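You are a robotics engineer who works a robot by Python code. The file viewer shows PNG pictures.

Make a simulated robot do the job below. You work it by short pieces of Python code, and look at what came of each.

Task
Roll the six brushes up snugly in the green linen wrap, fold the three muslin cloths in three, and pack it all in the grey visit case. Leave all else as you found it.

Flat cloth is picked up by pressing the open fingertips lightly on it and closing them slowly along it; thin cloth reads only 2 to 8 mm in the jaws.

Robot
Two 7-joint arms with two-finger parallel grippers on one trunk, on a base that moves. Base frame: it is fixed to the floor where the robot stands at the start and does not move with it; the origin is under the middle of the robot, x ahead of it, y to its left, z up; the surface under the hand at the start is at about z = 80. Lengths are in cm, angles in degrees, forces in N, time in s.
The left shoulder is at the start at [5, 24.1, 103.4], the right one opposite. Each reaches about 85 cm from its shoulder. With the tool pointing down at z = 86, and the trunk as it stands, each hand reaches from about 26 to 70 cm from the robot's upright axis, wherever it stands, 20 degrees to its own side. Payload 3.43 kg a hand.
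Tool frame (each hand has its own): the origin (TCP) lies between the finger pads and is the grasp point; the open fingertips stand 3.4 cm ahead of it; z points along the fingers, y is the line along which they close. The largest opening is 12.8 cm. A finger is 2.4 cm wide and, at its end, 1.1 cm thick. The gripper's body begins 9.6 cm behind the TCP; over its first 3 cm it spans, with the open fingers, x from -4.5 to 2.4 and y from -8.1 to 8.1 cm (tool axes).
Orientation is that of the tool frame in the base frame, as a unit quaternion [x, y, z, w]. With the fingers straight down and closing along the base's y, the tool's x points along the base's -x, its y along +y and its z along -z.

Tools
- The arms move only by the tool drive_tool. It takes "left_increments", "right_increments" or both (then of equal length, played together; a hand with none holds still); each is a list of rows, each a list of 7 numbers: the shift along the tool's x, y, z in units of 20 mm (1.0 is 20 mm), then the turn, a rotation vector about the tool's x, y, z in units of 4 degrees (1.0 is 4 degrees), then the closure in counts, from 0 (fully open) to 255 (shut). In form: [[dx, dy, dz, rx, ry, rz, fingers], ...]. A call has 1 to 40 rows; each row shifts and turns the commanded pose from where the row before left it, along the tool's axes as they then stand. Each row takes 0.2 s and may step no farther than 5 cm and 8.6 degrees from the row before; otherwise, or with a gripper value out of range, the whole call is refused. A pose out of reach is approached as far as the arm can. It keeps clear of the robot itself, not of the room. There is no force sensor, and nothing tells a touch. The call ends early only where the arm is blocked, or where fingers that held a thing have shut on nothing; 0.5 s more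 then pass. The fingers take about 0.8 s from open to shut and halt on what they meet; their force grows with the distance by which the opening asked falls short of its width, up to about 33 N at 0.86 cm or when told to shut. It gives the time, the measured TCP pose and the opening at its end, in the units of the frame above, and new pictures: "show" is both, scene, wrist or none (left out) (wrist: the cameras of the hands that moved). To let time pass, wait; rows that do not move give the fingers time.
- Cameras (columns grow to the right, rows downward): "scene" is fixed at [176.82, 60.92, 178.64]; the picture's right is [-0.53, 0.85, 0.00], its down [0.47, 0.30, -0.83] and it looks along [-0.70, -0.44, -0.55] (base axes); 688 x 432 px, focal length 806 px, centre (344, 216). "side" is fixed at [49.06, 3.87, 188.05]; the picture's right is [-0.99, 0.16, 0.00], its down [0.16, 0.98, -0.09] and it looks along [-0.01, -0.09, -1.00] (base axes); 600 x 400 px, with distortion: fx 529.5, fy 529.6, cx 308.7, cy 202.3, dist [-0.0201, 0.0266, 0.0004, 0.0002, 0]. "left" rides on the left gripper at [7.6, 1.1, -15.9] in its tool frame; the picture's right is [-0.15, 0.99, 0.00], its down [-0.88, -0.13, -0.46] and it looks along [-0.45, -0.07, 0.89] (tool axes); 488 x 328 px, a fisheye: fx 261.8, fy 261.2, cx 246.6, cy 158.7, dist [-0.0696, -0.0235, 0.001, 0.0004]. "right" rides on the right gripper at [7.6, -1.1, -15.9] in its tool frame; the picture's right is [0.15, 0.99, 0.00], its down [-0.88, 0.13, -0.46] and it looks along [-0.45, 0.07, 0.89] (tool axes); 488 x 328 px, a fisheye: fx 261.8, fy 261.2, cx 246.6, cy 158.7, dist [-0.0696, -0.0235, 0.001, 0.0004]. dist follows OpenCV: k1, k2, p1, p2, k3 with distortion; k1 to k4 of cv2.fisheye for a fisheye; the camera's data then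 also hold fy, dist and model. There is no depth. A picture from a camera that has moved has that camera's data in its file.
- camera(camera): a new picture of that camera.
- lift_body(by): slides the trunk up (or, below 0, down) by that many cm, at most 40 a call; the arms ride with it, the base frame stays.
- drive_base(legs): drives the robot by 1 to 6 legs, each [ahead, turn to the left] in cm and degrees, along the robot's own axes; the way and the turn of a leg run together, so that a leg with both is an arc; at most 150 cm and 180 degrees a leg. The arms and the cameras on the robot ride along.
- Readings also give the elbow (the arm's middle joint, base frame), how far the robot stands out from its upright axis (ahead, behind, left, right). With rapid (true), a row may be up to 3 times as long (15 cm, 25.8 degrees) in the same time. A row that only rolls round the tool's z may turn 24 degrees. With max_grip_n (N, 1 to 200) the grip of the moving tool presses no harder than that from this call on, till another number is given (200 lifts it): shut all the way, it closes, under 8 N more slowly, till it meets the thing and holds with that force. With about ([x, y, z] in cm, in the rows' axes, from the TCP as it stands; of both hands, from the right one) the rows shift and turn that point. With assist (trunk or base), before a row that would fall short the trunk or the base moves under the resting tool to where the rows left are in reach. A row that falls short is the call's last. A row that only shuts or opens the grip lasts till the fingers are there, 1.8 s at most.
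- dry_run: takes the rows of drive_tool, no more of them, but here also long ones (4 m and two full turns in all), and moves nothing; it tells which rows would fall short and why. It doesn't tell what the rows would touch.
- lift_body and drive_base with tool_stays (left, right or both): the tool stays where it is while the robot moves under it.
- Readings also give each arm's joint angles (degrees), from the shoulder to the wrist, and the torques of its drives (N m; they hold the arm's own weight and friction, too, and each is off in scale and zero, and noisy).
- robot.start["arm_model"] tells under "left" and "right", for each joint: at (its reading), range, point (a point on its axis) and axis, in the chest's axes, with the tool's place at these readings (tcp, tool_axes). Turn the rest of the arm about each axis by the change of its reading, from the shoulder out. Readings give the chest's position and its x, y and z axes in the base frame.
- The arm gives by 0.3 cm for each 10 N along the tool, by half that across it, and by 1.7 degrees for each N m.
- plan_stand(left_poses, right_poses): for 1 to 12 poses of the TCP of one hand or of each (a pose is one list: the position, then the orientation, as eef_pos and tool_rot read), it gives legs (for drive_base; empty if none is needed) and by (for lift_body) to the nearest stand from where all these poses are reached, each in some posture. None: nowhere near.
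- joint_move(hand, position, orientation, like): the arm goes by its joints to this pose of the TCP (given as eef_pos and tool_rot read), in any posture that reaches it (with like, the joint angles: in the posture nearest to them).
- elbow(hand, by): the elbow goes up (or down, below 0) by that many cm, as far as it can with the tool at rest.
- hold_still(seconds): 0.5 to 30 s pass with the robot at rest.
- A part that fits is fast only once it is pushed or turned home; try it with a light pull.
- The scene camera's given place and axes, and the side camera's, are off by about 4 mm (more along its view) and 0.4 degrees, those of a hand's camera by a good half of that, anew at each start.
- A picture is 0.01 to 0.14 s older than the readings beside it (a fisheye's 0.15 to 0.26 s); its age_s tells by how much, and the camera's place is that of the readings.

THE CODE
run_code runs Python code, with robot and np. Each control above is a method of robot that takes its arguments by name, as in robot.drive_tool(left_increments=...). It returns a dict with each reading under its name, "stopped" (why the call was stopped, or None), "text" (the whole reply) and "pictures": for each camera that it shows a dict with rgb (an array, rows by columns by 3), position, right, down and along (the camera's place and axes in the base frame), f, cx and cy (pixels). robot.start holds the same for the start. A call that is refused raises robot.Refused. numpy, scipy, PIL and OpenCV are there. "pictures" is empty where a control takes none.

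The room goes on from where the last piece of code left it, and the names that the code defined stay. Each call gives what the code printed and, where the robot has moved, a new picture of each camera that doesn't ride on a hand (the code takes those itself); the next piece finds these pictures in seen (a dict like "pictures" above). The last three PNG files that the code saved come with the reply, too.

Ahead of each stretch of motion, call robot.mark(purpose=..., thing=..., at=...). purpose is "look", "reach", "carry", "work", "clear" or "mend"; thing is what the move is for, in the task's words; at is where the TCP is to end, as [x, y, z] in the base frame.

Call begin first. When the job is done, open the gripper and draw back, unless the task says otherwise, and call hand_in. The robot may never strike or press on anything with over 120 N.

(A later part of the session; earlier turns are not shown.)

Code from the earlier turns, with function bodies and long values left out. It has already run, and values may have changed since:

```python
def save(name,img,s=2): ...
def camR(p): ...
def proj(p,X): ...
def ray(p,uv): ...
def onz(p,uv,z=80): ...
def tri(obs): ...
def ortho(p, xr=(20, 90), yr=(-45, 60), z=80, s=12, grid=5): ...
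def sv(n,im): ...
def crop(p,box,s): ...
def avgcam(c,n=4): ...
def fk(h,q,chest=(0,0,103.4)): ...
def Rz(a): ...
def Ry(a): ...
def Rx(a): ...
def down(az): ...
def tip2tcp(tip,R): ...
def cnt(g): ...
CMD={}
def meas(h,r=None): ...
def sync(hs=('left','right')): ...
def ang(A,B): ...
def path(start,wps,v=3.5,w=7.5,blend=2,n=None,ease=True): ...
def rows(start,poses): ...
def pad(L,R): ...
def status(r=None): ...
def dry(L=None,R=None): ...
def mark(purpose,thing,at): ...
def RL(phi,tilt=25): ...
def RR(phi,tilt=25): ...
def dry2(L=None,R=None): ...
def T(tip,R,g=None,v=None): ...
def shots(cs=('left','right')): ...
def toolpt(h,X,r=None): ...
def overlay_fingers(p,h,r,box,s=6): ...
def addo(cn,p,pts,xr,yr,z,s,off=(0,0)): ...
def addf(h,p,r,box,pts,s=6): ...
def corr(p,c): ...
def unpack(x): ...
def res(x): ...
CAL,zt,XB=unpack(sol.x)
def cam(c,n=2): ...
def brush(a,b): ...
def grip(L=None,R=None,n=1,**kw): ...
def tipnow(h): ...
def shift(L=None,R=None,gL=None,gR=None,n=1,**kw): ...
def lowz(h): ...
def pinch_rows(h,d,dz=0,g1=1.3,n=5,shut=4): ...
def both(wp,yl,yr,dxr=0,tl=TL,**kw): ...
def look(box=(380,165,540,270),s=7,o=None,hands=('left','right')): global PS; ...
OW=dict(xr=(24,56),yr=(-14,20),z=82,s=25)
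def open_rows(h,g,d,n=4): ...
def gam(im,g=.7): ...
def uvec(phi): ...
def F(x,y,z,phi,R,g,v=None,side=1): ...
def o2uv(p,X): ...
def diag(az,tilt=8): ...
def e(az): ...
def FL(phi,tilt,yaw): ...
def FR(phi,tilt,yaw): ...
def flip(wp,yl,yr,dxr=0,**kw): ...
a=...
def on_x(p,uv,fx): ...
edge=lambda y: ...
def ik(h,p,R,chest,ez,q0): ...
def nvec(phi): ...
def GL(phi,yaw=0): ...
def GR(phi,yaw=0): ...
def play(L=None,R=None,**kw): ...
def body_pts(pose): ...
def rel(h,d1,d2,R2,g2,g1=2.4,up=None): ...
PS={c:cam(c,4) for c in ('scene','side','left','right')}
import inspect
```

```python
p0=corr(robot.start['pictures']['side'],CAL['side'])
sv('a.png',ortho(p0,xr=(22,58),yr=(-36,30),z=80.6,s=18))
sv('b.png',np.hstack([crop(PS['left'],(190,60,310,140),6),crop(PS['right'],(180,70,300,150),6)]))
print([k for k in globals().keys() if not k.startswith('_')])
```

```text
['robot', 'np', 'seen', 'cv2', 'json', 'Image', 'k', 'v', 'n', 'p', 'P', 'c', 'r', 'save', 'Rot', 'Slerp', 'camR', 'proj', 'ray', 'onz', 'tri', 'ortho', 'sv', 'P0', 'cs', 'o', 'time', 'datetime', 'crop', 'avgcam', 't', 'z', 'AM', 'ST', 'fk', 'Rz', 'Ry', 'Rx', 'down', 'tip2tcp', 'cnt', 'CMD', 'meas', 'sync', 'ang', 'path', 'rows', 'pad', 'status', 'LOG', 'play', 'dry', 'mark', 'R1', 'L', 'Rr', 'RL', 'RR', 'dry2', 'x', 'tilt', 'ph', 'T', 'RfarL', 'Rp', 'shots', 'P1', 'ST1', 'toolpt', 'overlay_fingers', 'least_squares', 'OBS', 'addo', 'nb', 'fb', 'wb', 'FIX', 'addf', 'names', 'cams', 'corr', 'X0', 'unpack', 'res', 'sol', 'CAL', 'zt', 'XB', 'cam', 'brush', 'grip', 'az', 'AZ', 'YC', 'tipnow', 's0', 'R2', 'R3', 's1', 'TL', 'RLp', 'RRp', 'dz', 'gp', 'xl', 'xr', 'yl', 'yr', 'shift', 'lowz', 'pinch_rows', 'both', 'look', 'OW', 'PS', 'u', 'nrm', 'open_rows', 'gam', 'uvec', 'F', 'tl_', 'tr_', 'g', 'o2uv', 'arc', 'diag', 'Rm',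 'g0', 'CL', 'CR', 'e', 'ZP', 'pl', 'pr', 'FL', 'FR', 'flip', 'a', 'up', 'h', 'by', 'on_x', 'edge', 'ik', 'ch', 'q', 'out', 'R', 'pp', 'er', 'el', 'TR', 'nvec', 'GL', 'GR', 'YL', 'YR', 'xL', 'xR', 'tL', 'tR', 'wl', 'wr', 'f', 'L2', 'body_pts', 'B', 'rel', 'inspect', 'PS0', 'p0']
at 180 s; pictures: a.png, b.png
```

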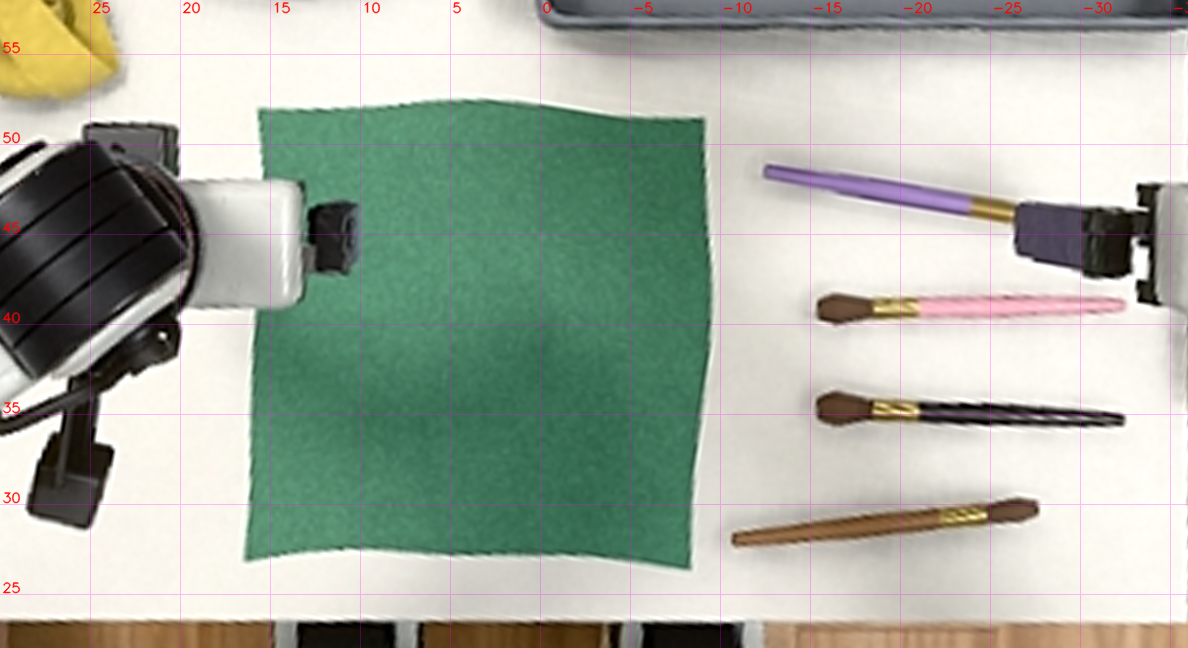

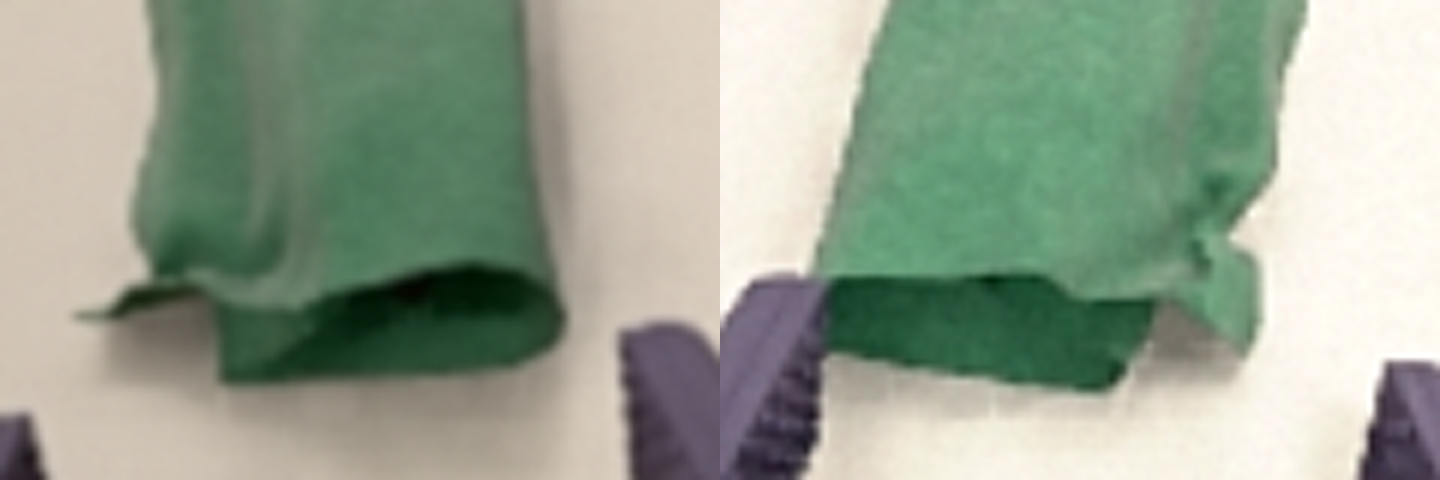

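```python
sc=PS['scene']
def s2uv(x,y,box=(380,165),s=7): return (box[0]+(x+.5)/s-.5, box[1]+(y+.5)/s-.5)
for nm,pts,zs in [('ridge',[(260,325),(450,392),(600,440),(700,470)],(81.3,81.7,82.2)),('tailend',[(240,372),(450,455),(600,498),(680,520)],(80.2,80.6)),('top',[(260,182),(450,243),(600,287),(800,335)],(82,82.5,83))]:
    for z in zs:
        print(nm,z,[np.round(onz(sc,s2uv(*p),z)[:2],1).tolist() for p in pts])
im=ortho(PS['side'],xr=(33,50),yr=(-12,18),z=81.7,s=40,grid=1)
g=im[...,1].astype(float); sv('a.png',np.clip((im.astype(float)-60)*2.2,0,255).astype(np.uint8))
```

```text
ridge 81.3 [[43.6, -3.7], [43.8, 3.1], [43.8, 8.1], [43.6, 11.3]]
ridge 81.7 [[44.2, -3.4], [44.4, 3.3], [44.3, 8.3], [44.2, 11.5]]
ridge 82.2 [[44.9, -3.1], [45.1, 3.6], [45.0, 8.6], [44.8, 11.8]]
tailend 80.2 [[44.8, -3.7], [45.4, 3.9], [45.1, 8.8], [44.8, 11.3]]
tailend 80.6 [[45.4, -3.4], [46.0, 4.2], [45.6, 9.0], [45.4, 11.5]]
top 82 [[37.1, -7.1], [37.1, -0.3], [37.0, 4.8], [36.1, 11.3]]
top 82.5 [[37.8, -6.8], [37.9, 0.0], [37.7, 5.1], [36.9, 11.5]]
top 83 [[38.6, -6.4], [38.6, 0.3], [38.4, 5.4], [37.6, 11.8]]
at 180 s; pictures: a.png
```

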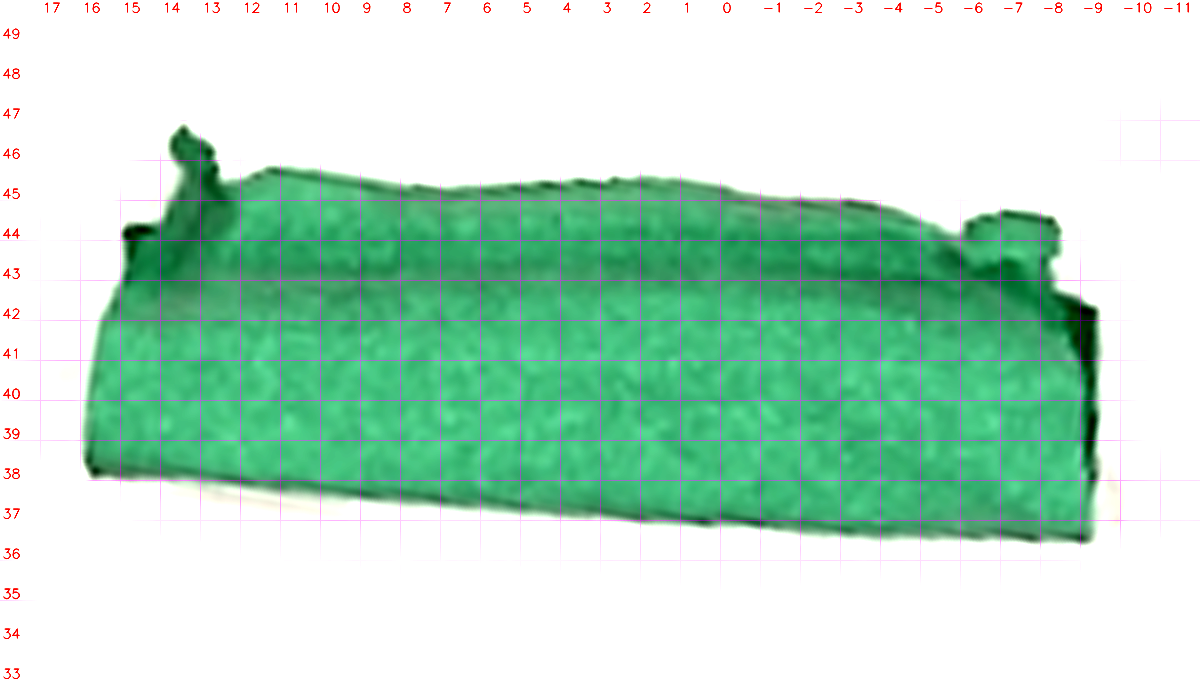

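```python
YL,YR=8.5,-2.5; tl=19
RLq,RRq=FL(0,tl,0),FR(0,tl,0)
L=path(CMD['left'],[T((41.35,YL+1.3,85),RLq,8.5),T((41.35,YL,80.62),RLq,8.5,1.6)],v=2.6,w=6)
R=path(CMD['right'],[T((40.85,YR-1.3,85),RRq,9.3),T((40.85,YR,80.58),RRq,9.3,1.6)],v=2.6,w=6,n=len(L))
r=dry(L,R)
if 'every row' in r['text']:
    mark('reach','green linen wrap with the brushes',L[-1][0])
    play(L,R)
    print(lowz('left'),lowz('right'))
    look(o=OW)
```

```text
11 rows; every row is in reach
L pos [41.39  9.59 83.83] err [ 0.04 -0.02 -0.  ] rot err 0.3 gap 8.44 q [106.6, 41.2, -114.3, 112.8, -74.8, 55.8, -26.0] elb [28.7, 43.2, 114.6]
R pos [40.81 -3.64 83.79] err [-0.04 -0.03 -0.  ] rot err 0.1 gap 9.3 q [104.7, 31.4, -111.6, 110.5, -77.0, 54.6, -16.9] elb [31.7, -38.7, 114.7]
t 182.4 stopped None chest [0.01, -0.0, 108.42]
wall 6 s, rows 11
[np.float64(80.23), np.float64(80.22)] [np.float64(80.18), np.float64(80.19)]
at 182 s; pictures: scene, side, a.png, b.png, c.png
```

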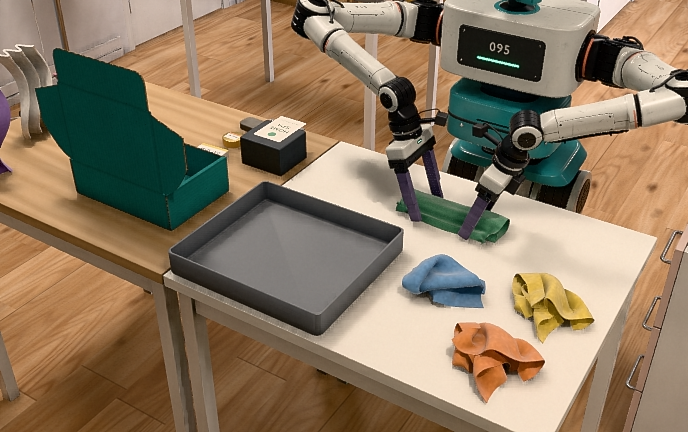

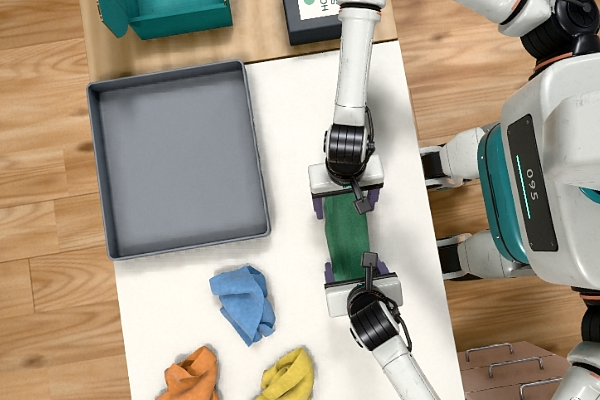

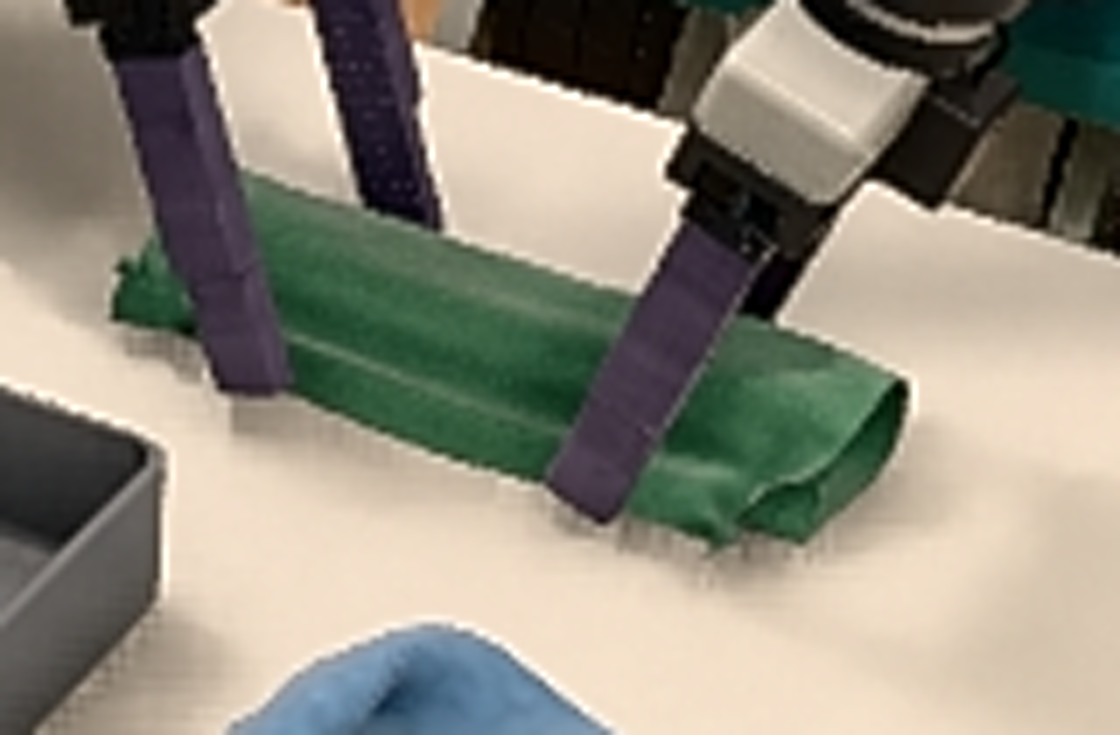

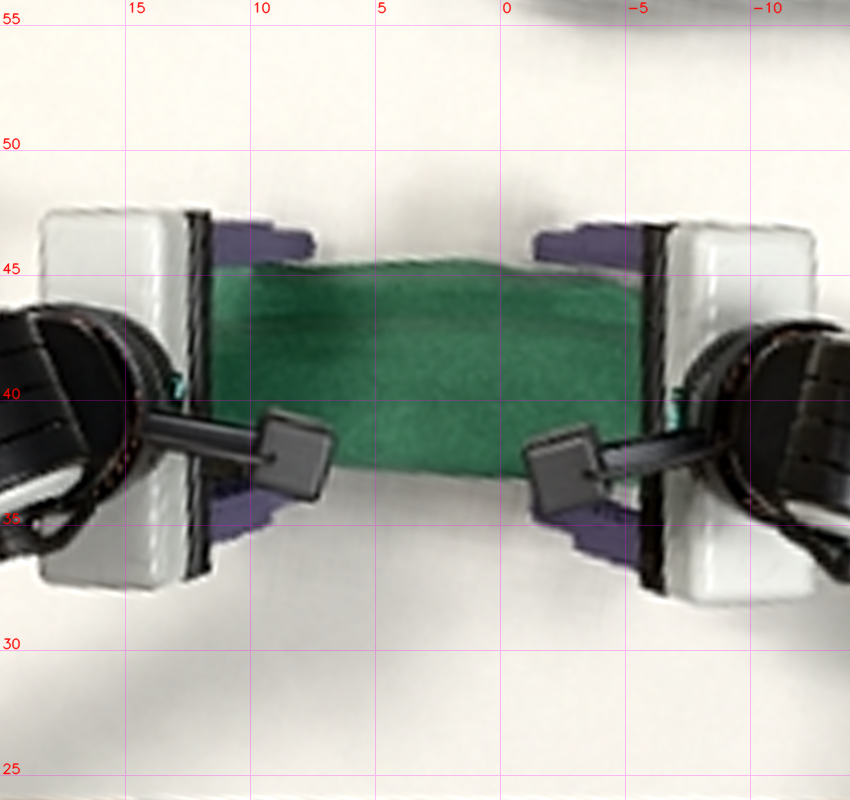

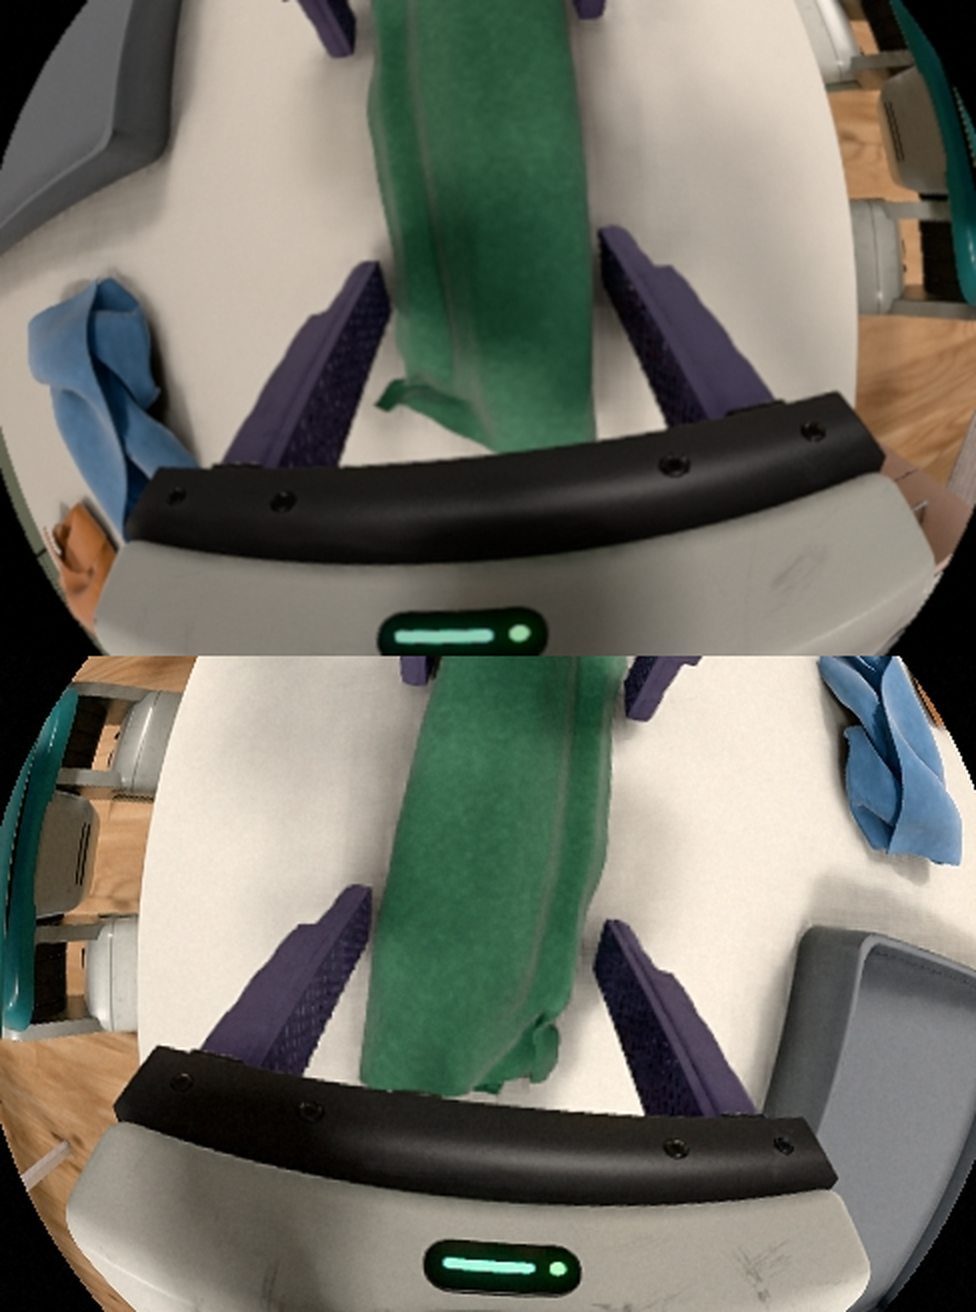

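```python
def sq(h,dx,g1,g2,n=3):
    p,Rm,g0=CMD[h]
    return [(p+np.array([dx,0,0])*(i+1)/n,Rm,g0+(g1-g0)*(i+1)/n if i<n-1 else g2) for i in range(n)]
mark('work','green linen wrap with the brushes',CMD['left'][0]+[.9,0,0])
play(sq('left',.9,5.5,4.2),sq('right',1.3,5.5,4.2),max_grip_n=15)
look(o=OW); status()
```

```text
L pos [42.21  9.6  83.82] err [-0.04 -0.01 -0.01] rot err 0.3 gap 6.85 q [106.0, 40.6, -113.9, 110.8, -74.0, 56.4, -27.6] elb [29.0, 42.9, 114.4]
R pos [42.04 -3.66 83.76] err [-0.11 -0.05 -0.03] rot err 0.2 gap 7.73 q [103.9, 30.9, -111.0, 107.5, -75.8, 55.4, -19.4] elb [31.9, -38.4, 114.3]
t 183.5 stopped None chest [-0.01, -0.0, 108.42]
wall 9 s, rows 3
L pos [42.21  9.6  83.82] err [-0.04 -0.01 -0.01] rot err 0.3 gap 6.85 q [106.0, 40.6, -113.9, 110.8, -74.0, 56.4, -27.6] elb [29.0, 42.9, 114.4]
R pos [42.04 -3.66 83.76] err [-0.11 -0.05 -0.03] rot err 0.2 gap 7.73 q [103.9, 30.9, -111.0, 107.5, -75.8, 55.4, -19.4] elb [31.9, -38.4, 114.3]
t 183.5 stopped None chest [-0.01, -0.0, 108.42]
at 184 s; pictures: scene, side, a.png, b.png, c.png
```

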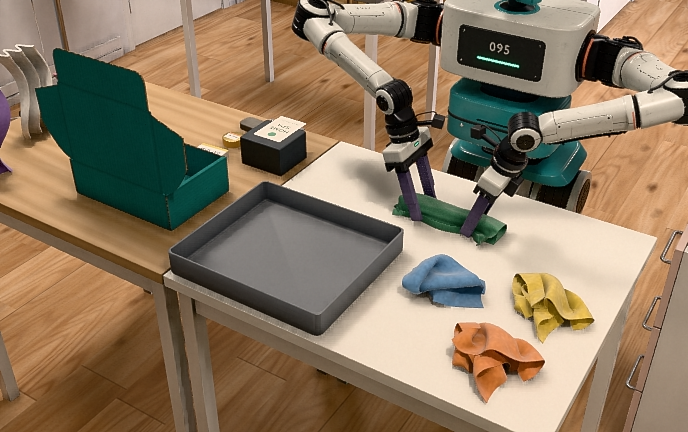

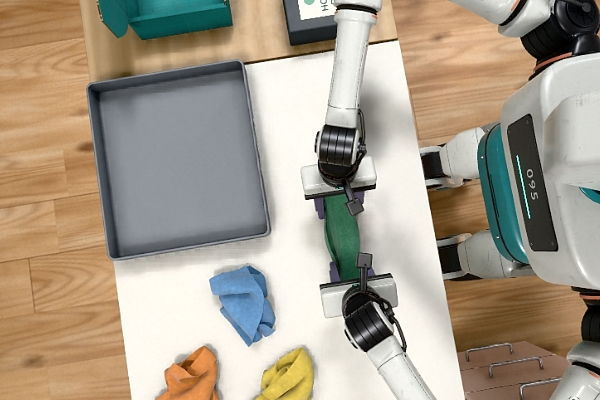

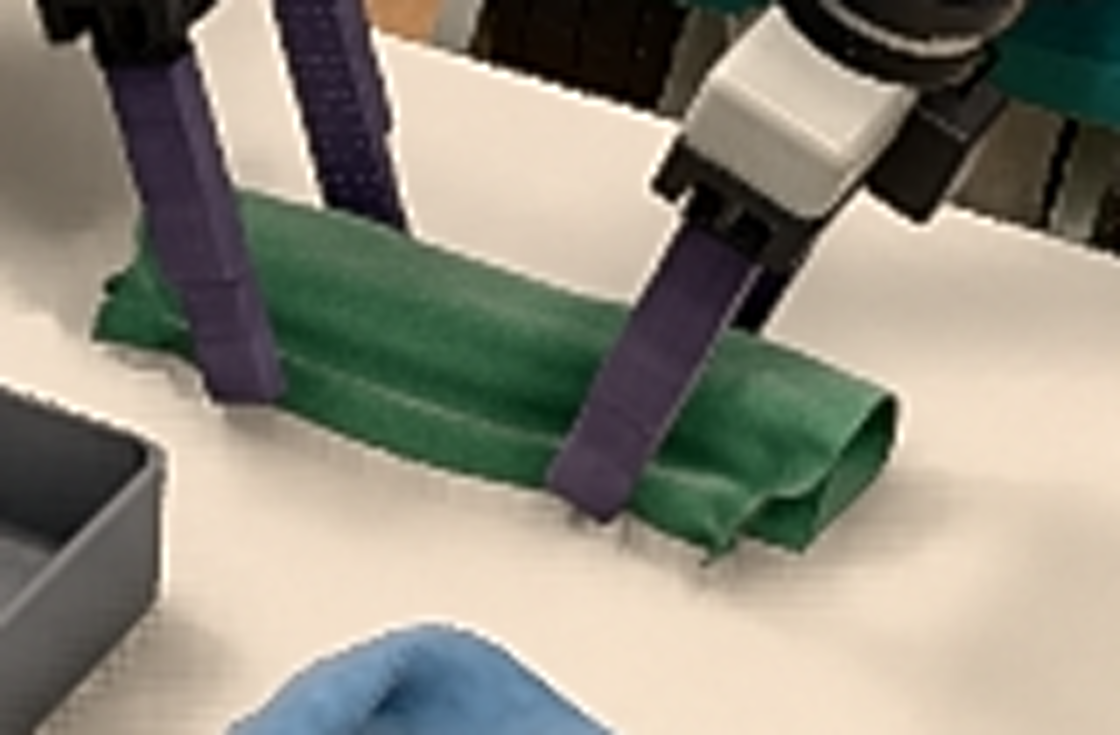

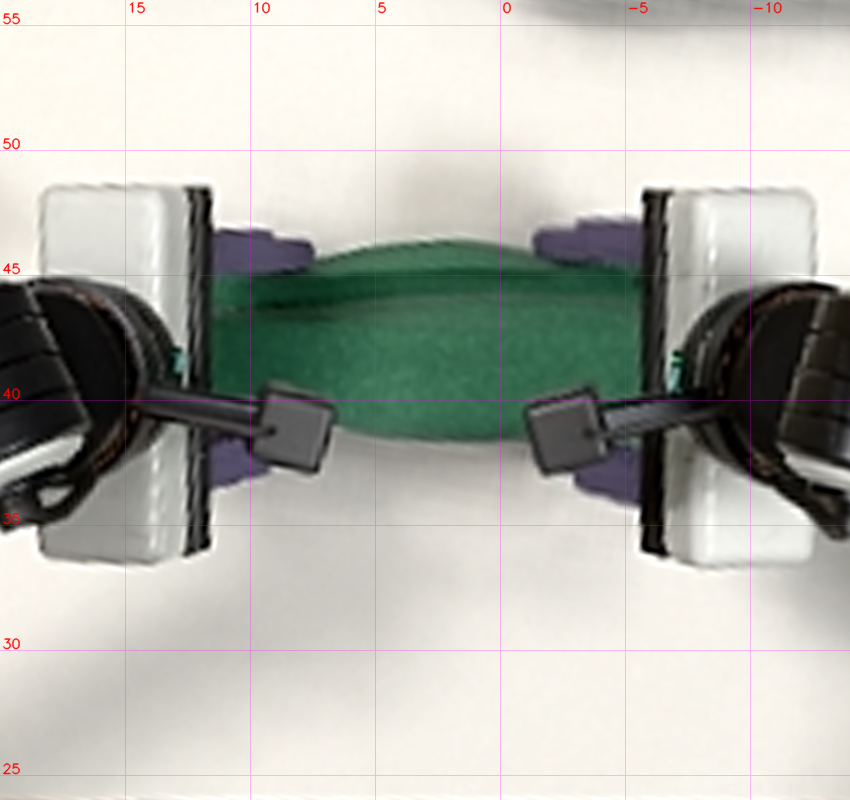

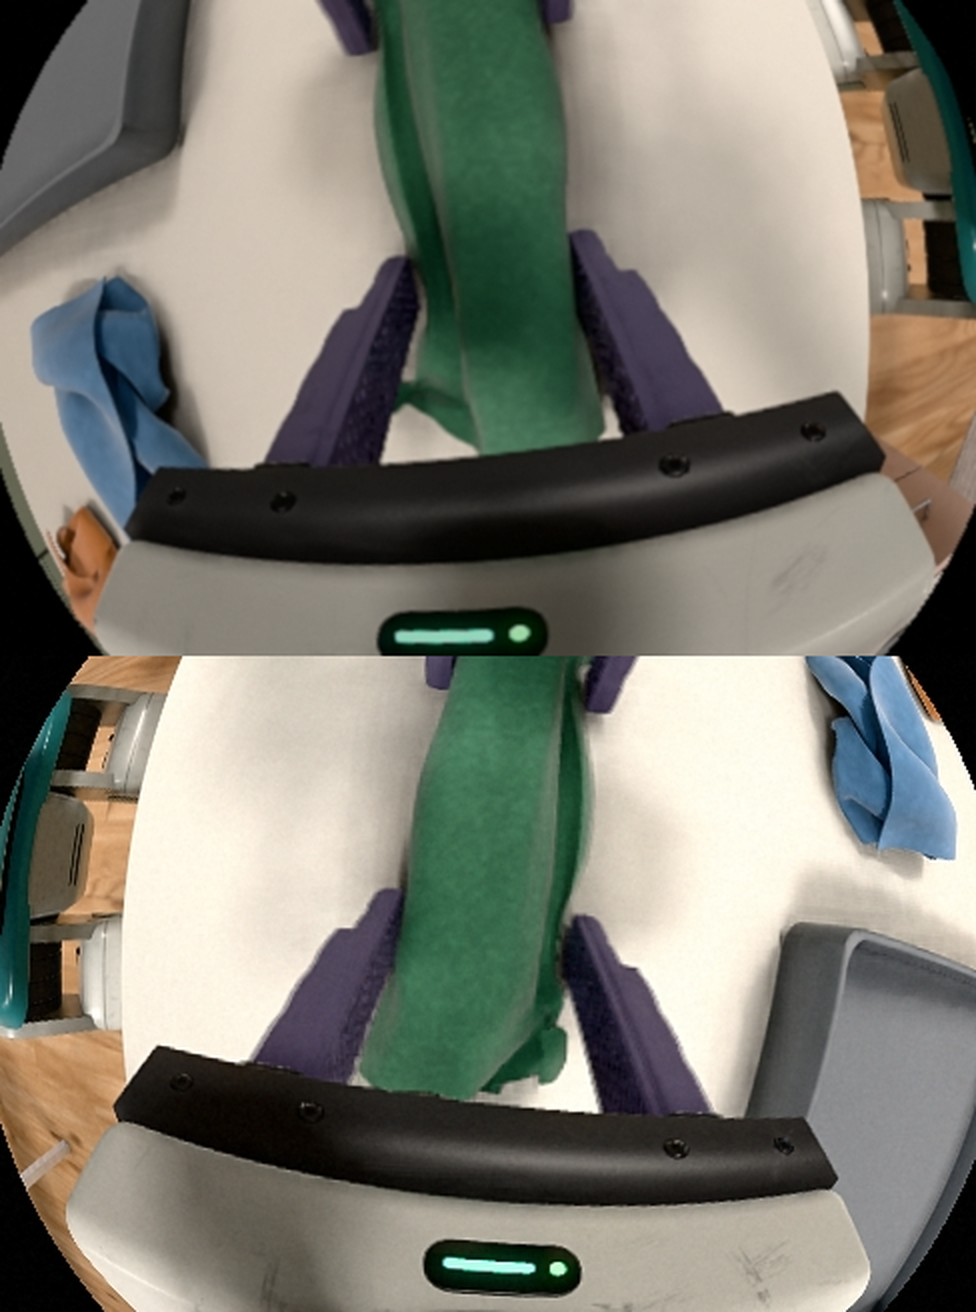

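```python
r=robot.camera(camera='scene'); print(r['text'][:600]); print([k for k in r.keys()])
look(o=OW)
```

```text
taken
['stopped', 'text', 'taken', 'pictures']
at 187 s; pictures: a.png, b.png, c.png
```

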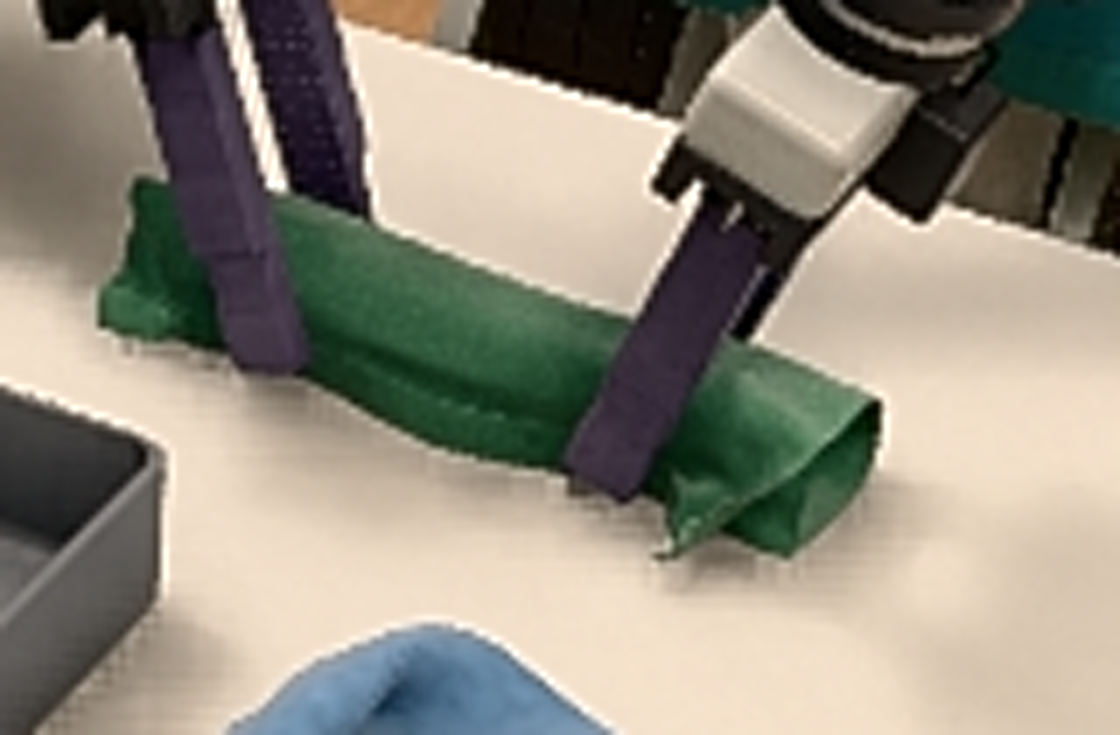

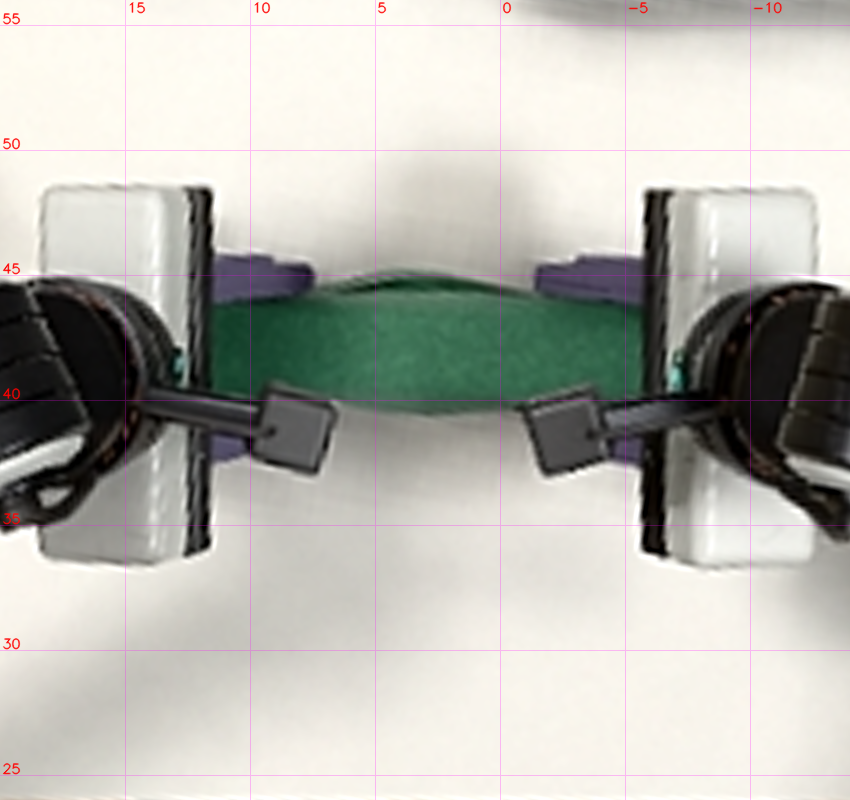

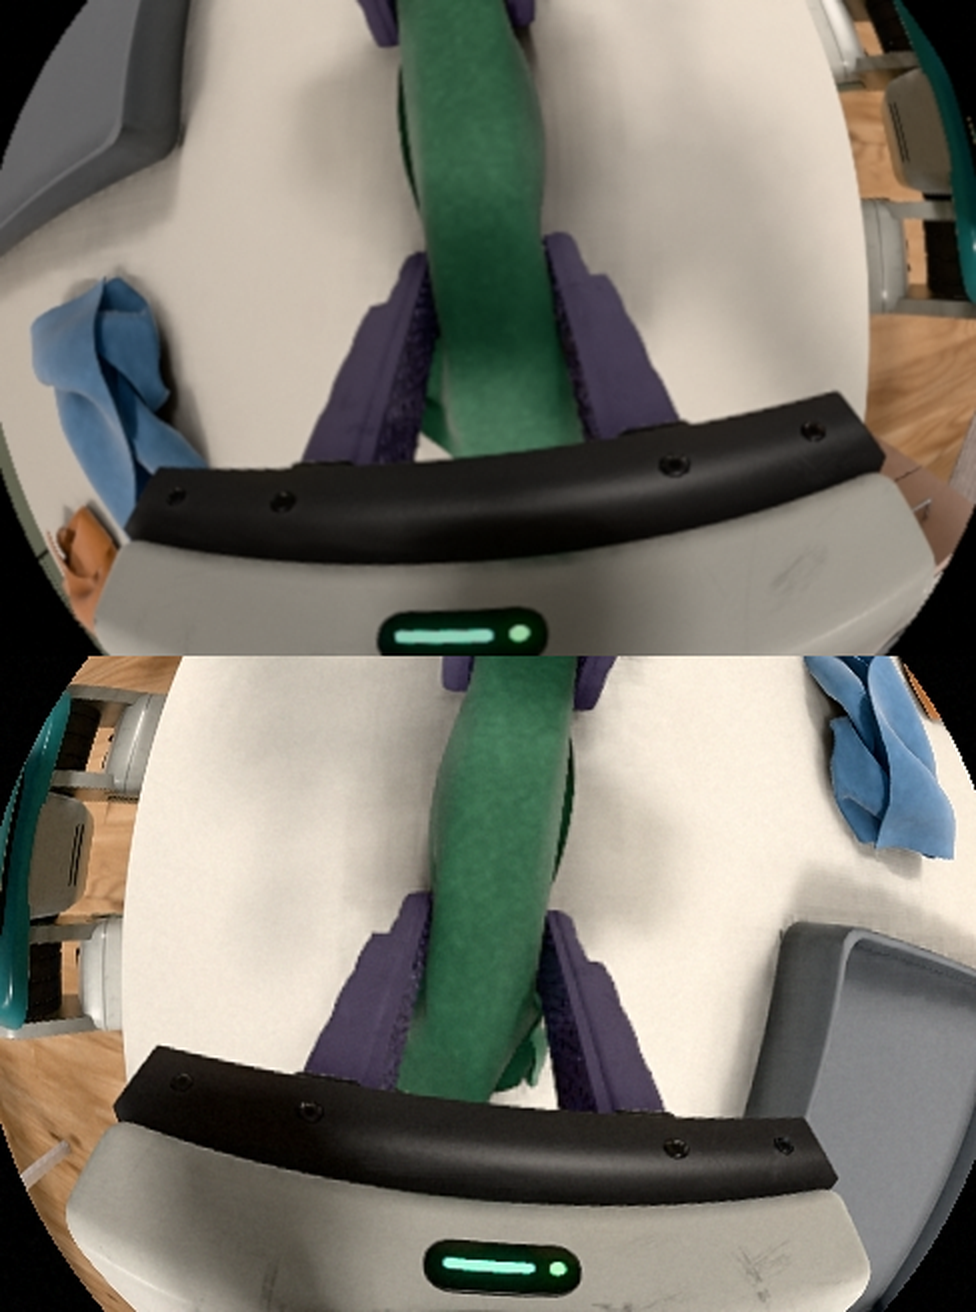

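```python
sc=PS['scene']
for nm,pts,xs in [('top sil',[(140,180),(300,200),(450,262),(600,312),(760,345),(878,402)],(40,40.5,41,42)),('tail edge',[(330,385),(440,448),(550,470)],(44.3,44.8,45.2)),('ledge',[(400,382),(480,410)],(44.3,44.8,45.2))]:
    for x in xs:
        print(nm,x,[np.round(on_x(sc,s2uv(*p),x),1).tolist()[1:] for p in pts])
print('left end bottom',[np.round(onz(sc,s2uv(*p),80.1)[:2],1).tolist() for p in [(790,556),(722,525),(660,558),(100,325),(170,338)]])
a=gam(crop(PS['left'],(170,0,320,230),5),.6); b=gam(crop(PS['right'],(170,0,320,230),5),.6)
sv('a.png',np.hstack([a,b])); sv('b.png',gam(crop(sc,(385,175,520,255),10),.6))
```

```text
Traceback (most recent call last):
  File "code64", line 4, in <module>
    print(nm,x,[np.round(on_x(sc,s2uv(*p),x),1).tolist()[1:] for p in pts])
                         ~~~~^^^^^^^^^^^^^^^
  File "code42", line 4, in on_x
    x=fx(0)
TypeError: 'int' object is not callable
at 187 s; pictures: none, as the robot has not moved
```

```python
def onx(p,uv,x):
    d=ray(p,uv)[0]; o=np.asarray(p['position']); return o+d*(x-o[0])/d[0]
def ony(p,uv,y):
    d=ray(p,uv)[0]; o=np.asarray(p['position']); return o+d*(y-o[1])/d[1]
for nm,pts,xs in [('top sil',[(140,180),(300,200),(450,262),(600,312),(760,345),(878,402)],(40,40.5,41,42)),('tail edge',[(330,385),(440,448),(550,470)],(44.3,44.8,45.2)),('ledge',[(400,382),(480,410)],(44.3,44.8,45.2))]:
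    for x in xs:
        print(nm,x,[np.round(onx(sc,s2uv(*p),x),1).tolist()[1:] for p in pts])
print('left end bottom',[np.round(onz(sc,s2uv(*p),80.1)[:2],1).tolist() for p in [(790,556),(722,525),(660,558),(100,325),(170,338)]])
a=gam(crop(PS['left'],(170,0,320,230),5),.6); b=gam(crop(PS['right'],(170,0,320,230),5),.6)
sv('a.png',np.hstack([a,b])); sv('b.png',gam(crop(sc,(385,175,520,255),10),.6))
```

```text
top sil 40 [[-10.0, 82.6], [-4.3, 83.8], [1.0, 83.3], [6.1, 83.2], [11.4, 83.8], [15.3, 83.2]]
top sil 40.5 [[-9.7, 83.0], [-4.1, 84.1], [1.2, 83.6], [6.3, 83.6], [11.6, 84.2], [15.5, 83.5]]
top sil 41 [[-9.5, 83.3], [-3.8, 84.5], [1.4, 84.0], [6.5, 83.9], [11.8, 84.5], [15.7, 83.9]]
top sil 42 [[-9.0, 84.0], [-3.3, 85.2], [1.9, 84.7], [6.9, 84.6], [12.1, 85.2], [16.0, 84.6]]
tail edge 44.3 [[-0.8, 80.4], [3.1, 79.5], [6.8, 80.0]]
tail edge 44.8 [[-0.6, 80.8], [3.3, 79.9], [7.0, 80.4]]
tail edge 45.2 [[-0.4, 81.1], [3.5, 80.2], [7.1, 80.7]]
ledge 44.3 [[1.6, 81.4], [4.3, 81.3]]
ledge 44.8 [[1.8, 81.8], [4.5, 81.7]]
ledge 45.2 [[2.0, 82.1], [4.7, 82.0]]
left end bottom [[44.7, 14.8], [44.3, 12.5], [46.8, 11.6], [44.7, -8.8], [44.2, -6.5]]
at 187 s; pictures: a.png, b.png
```

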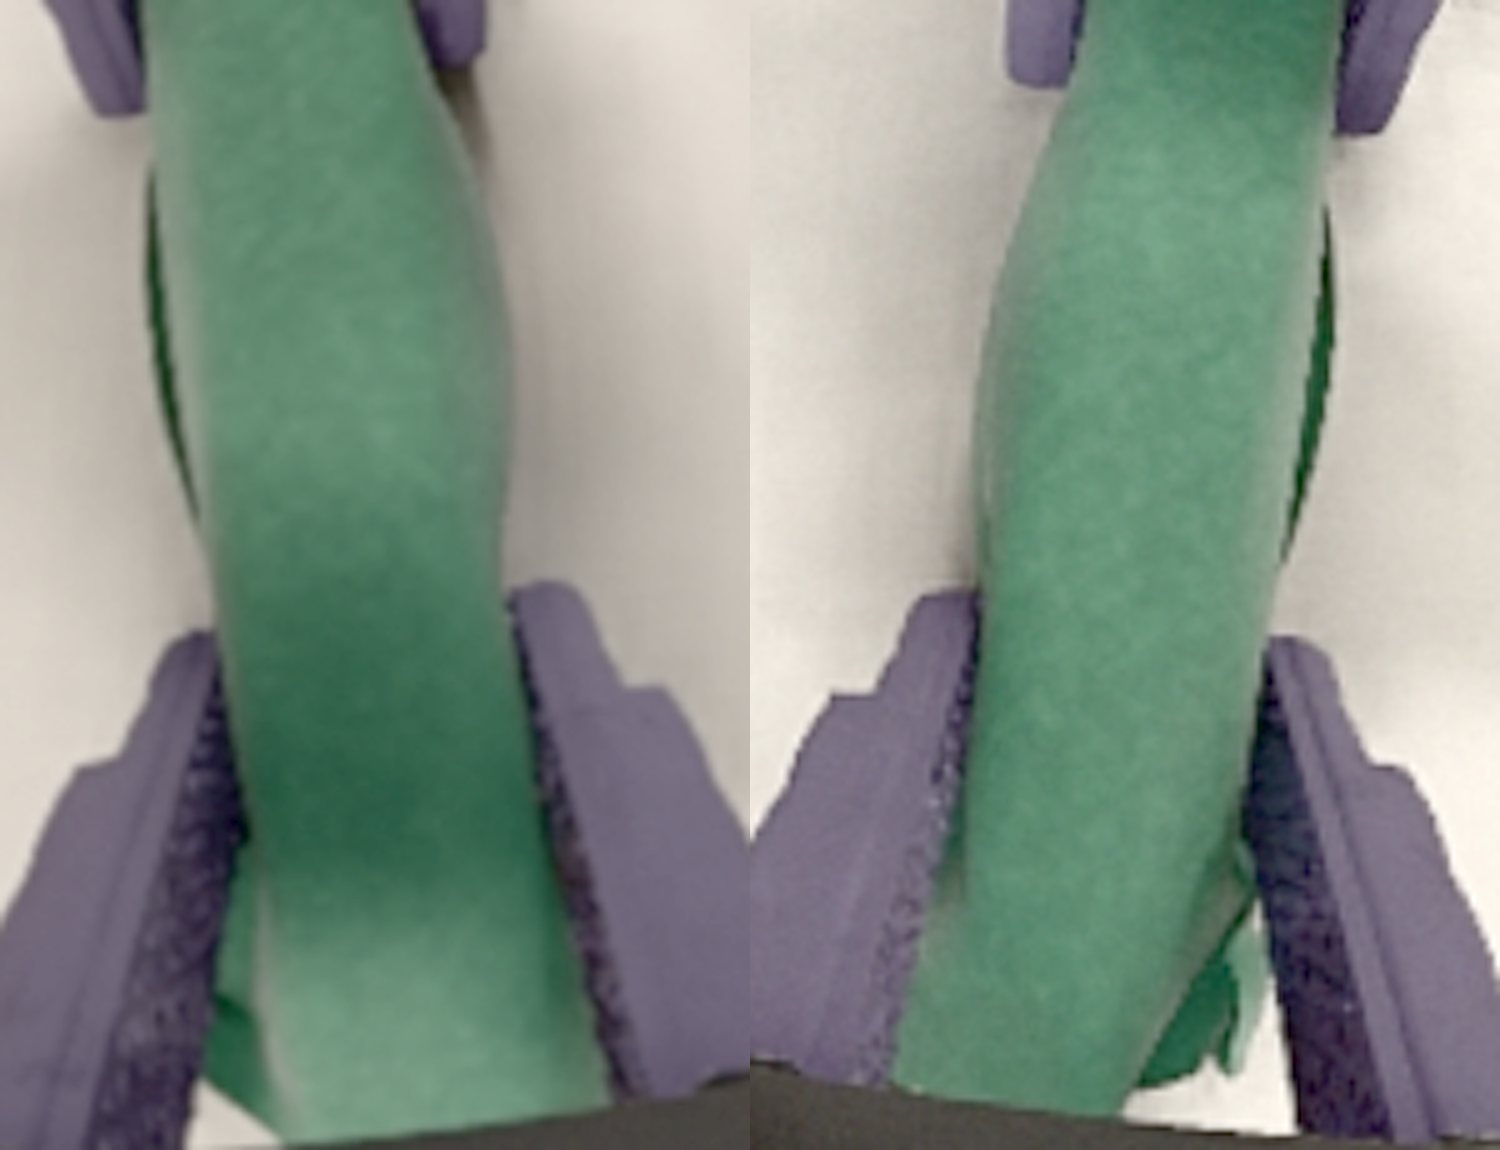

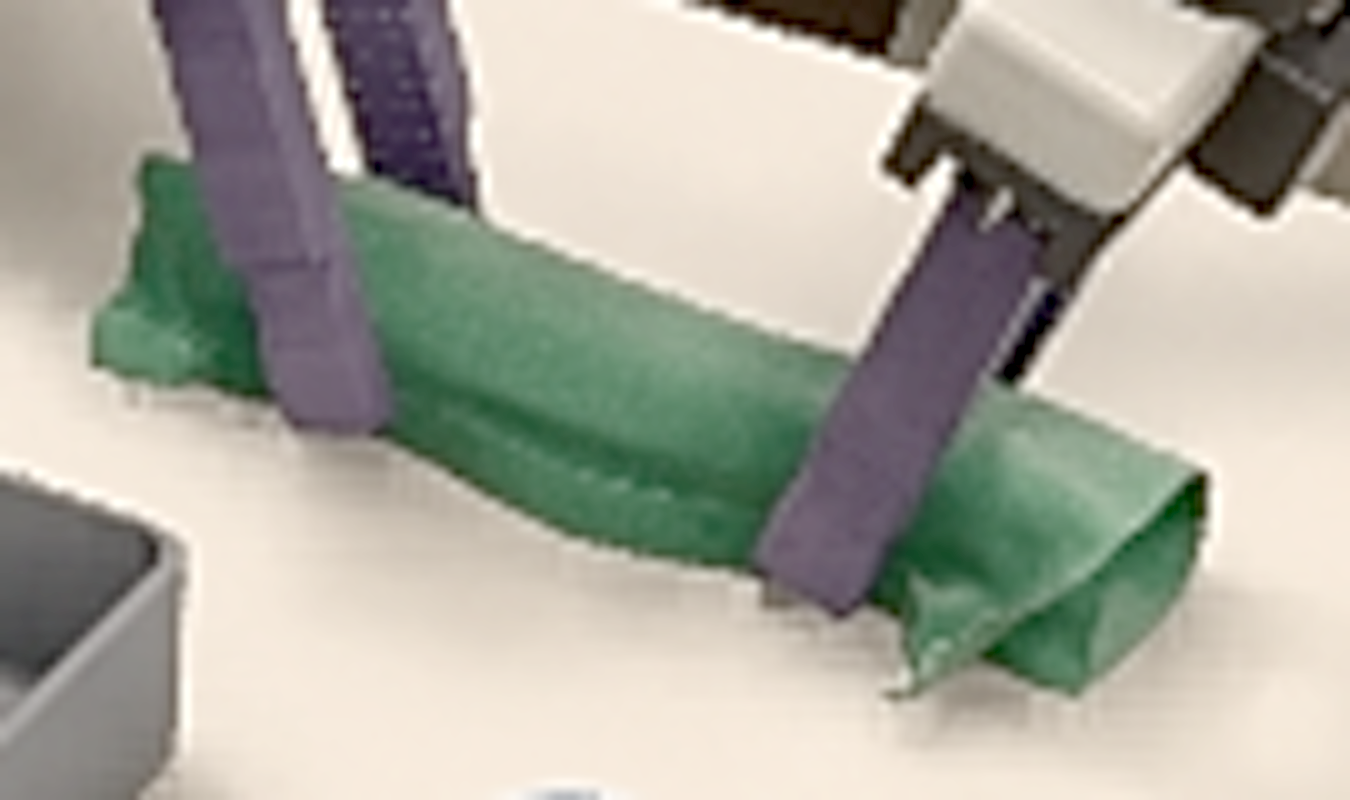

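```python
mark('work','green linen wrap with the brushes',CMD['left'][0])
grip(L=3.4,max_grip_n=15)
look(o=OW)
```

```text
L pos [42.25  9.62 83.91] err [0.   0.01 0.08] rot err 0.3 gap 3.57 q [106.0, 40.8, -113.8, 110.8, -74.0, 56.4, -27.7] elb [28.9, 43.0, 114.4]
R pos [42.07 -3.67 83.83] err [-0.08 -0.06  0.04] rot err 0.2 gap 4.2 q [103.9, 31.0, -110.9, 107.6, -75.8, 55.4, -19.4] elb [31.9, -38.5, 114.4]
t 188.1 stopped None chest [-0.01, -0.0, 108.42]
wall 11 s, rows 1
at 188 s; pictures: scene, side, a.png, b.png, c.png
```

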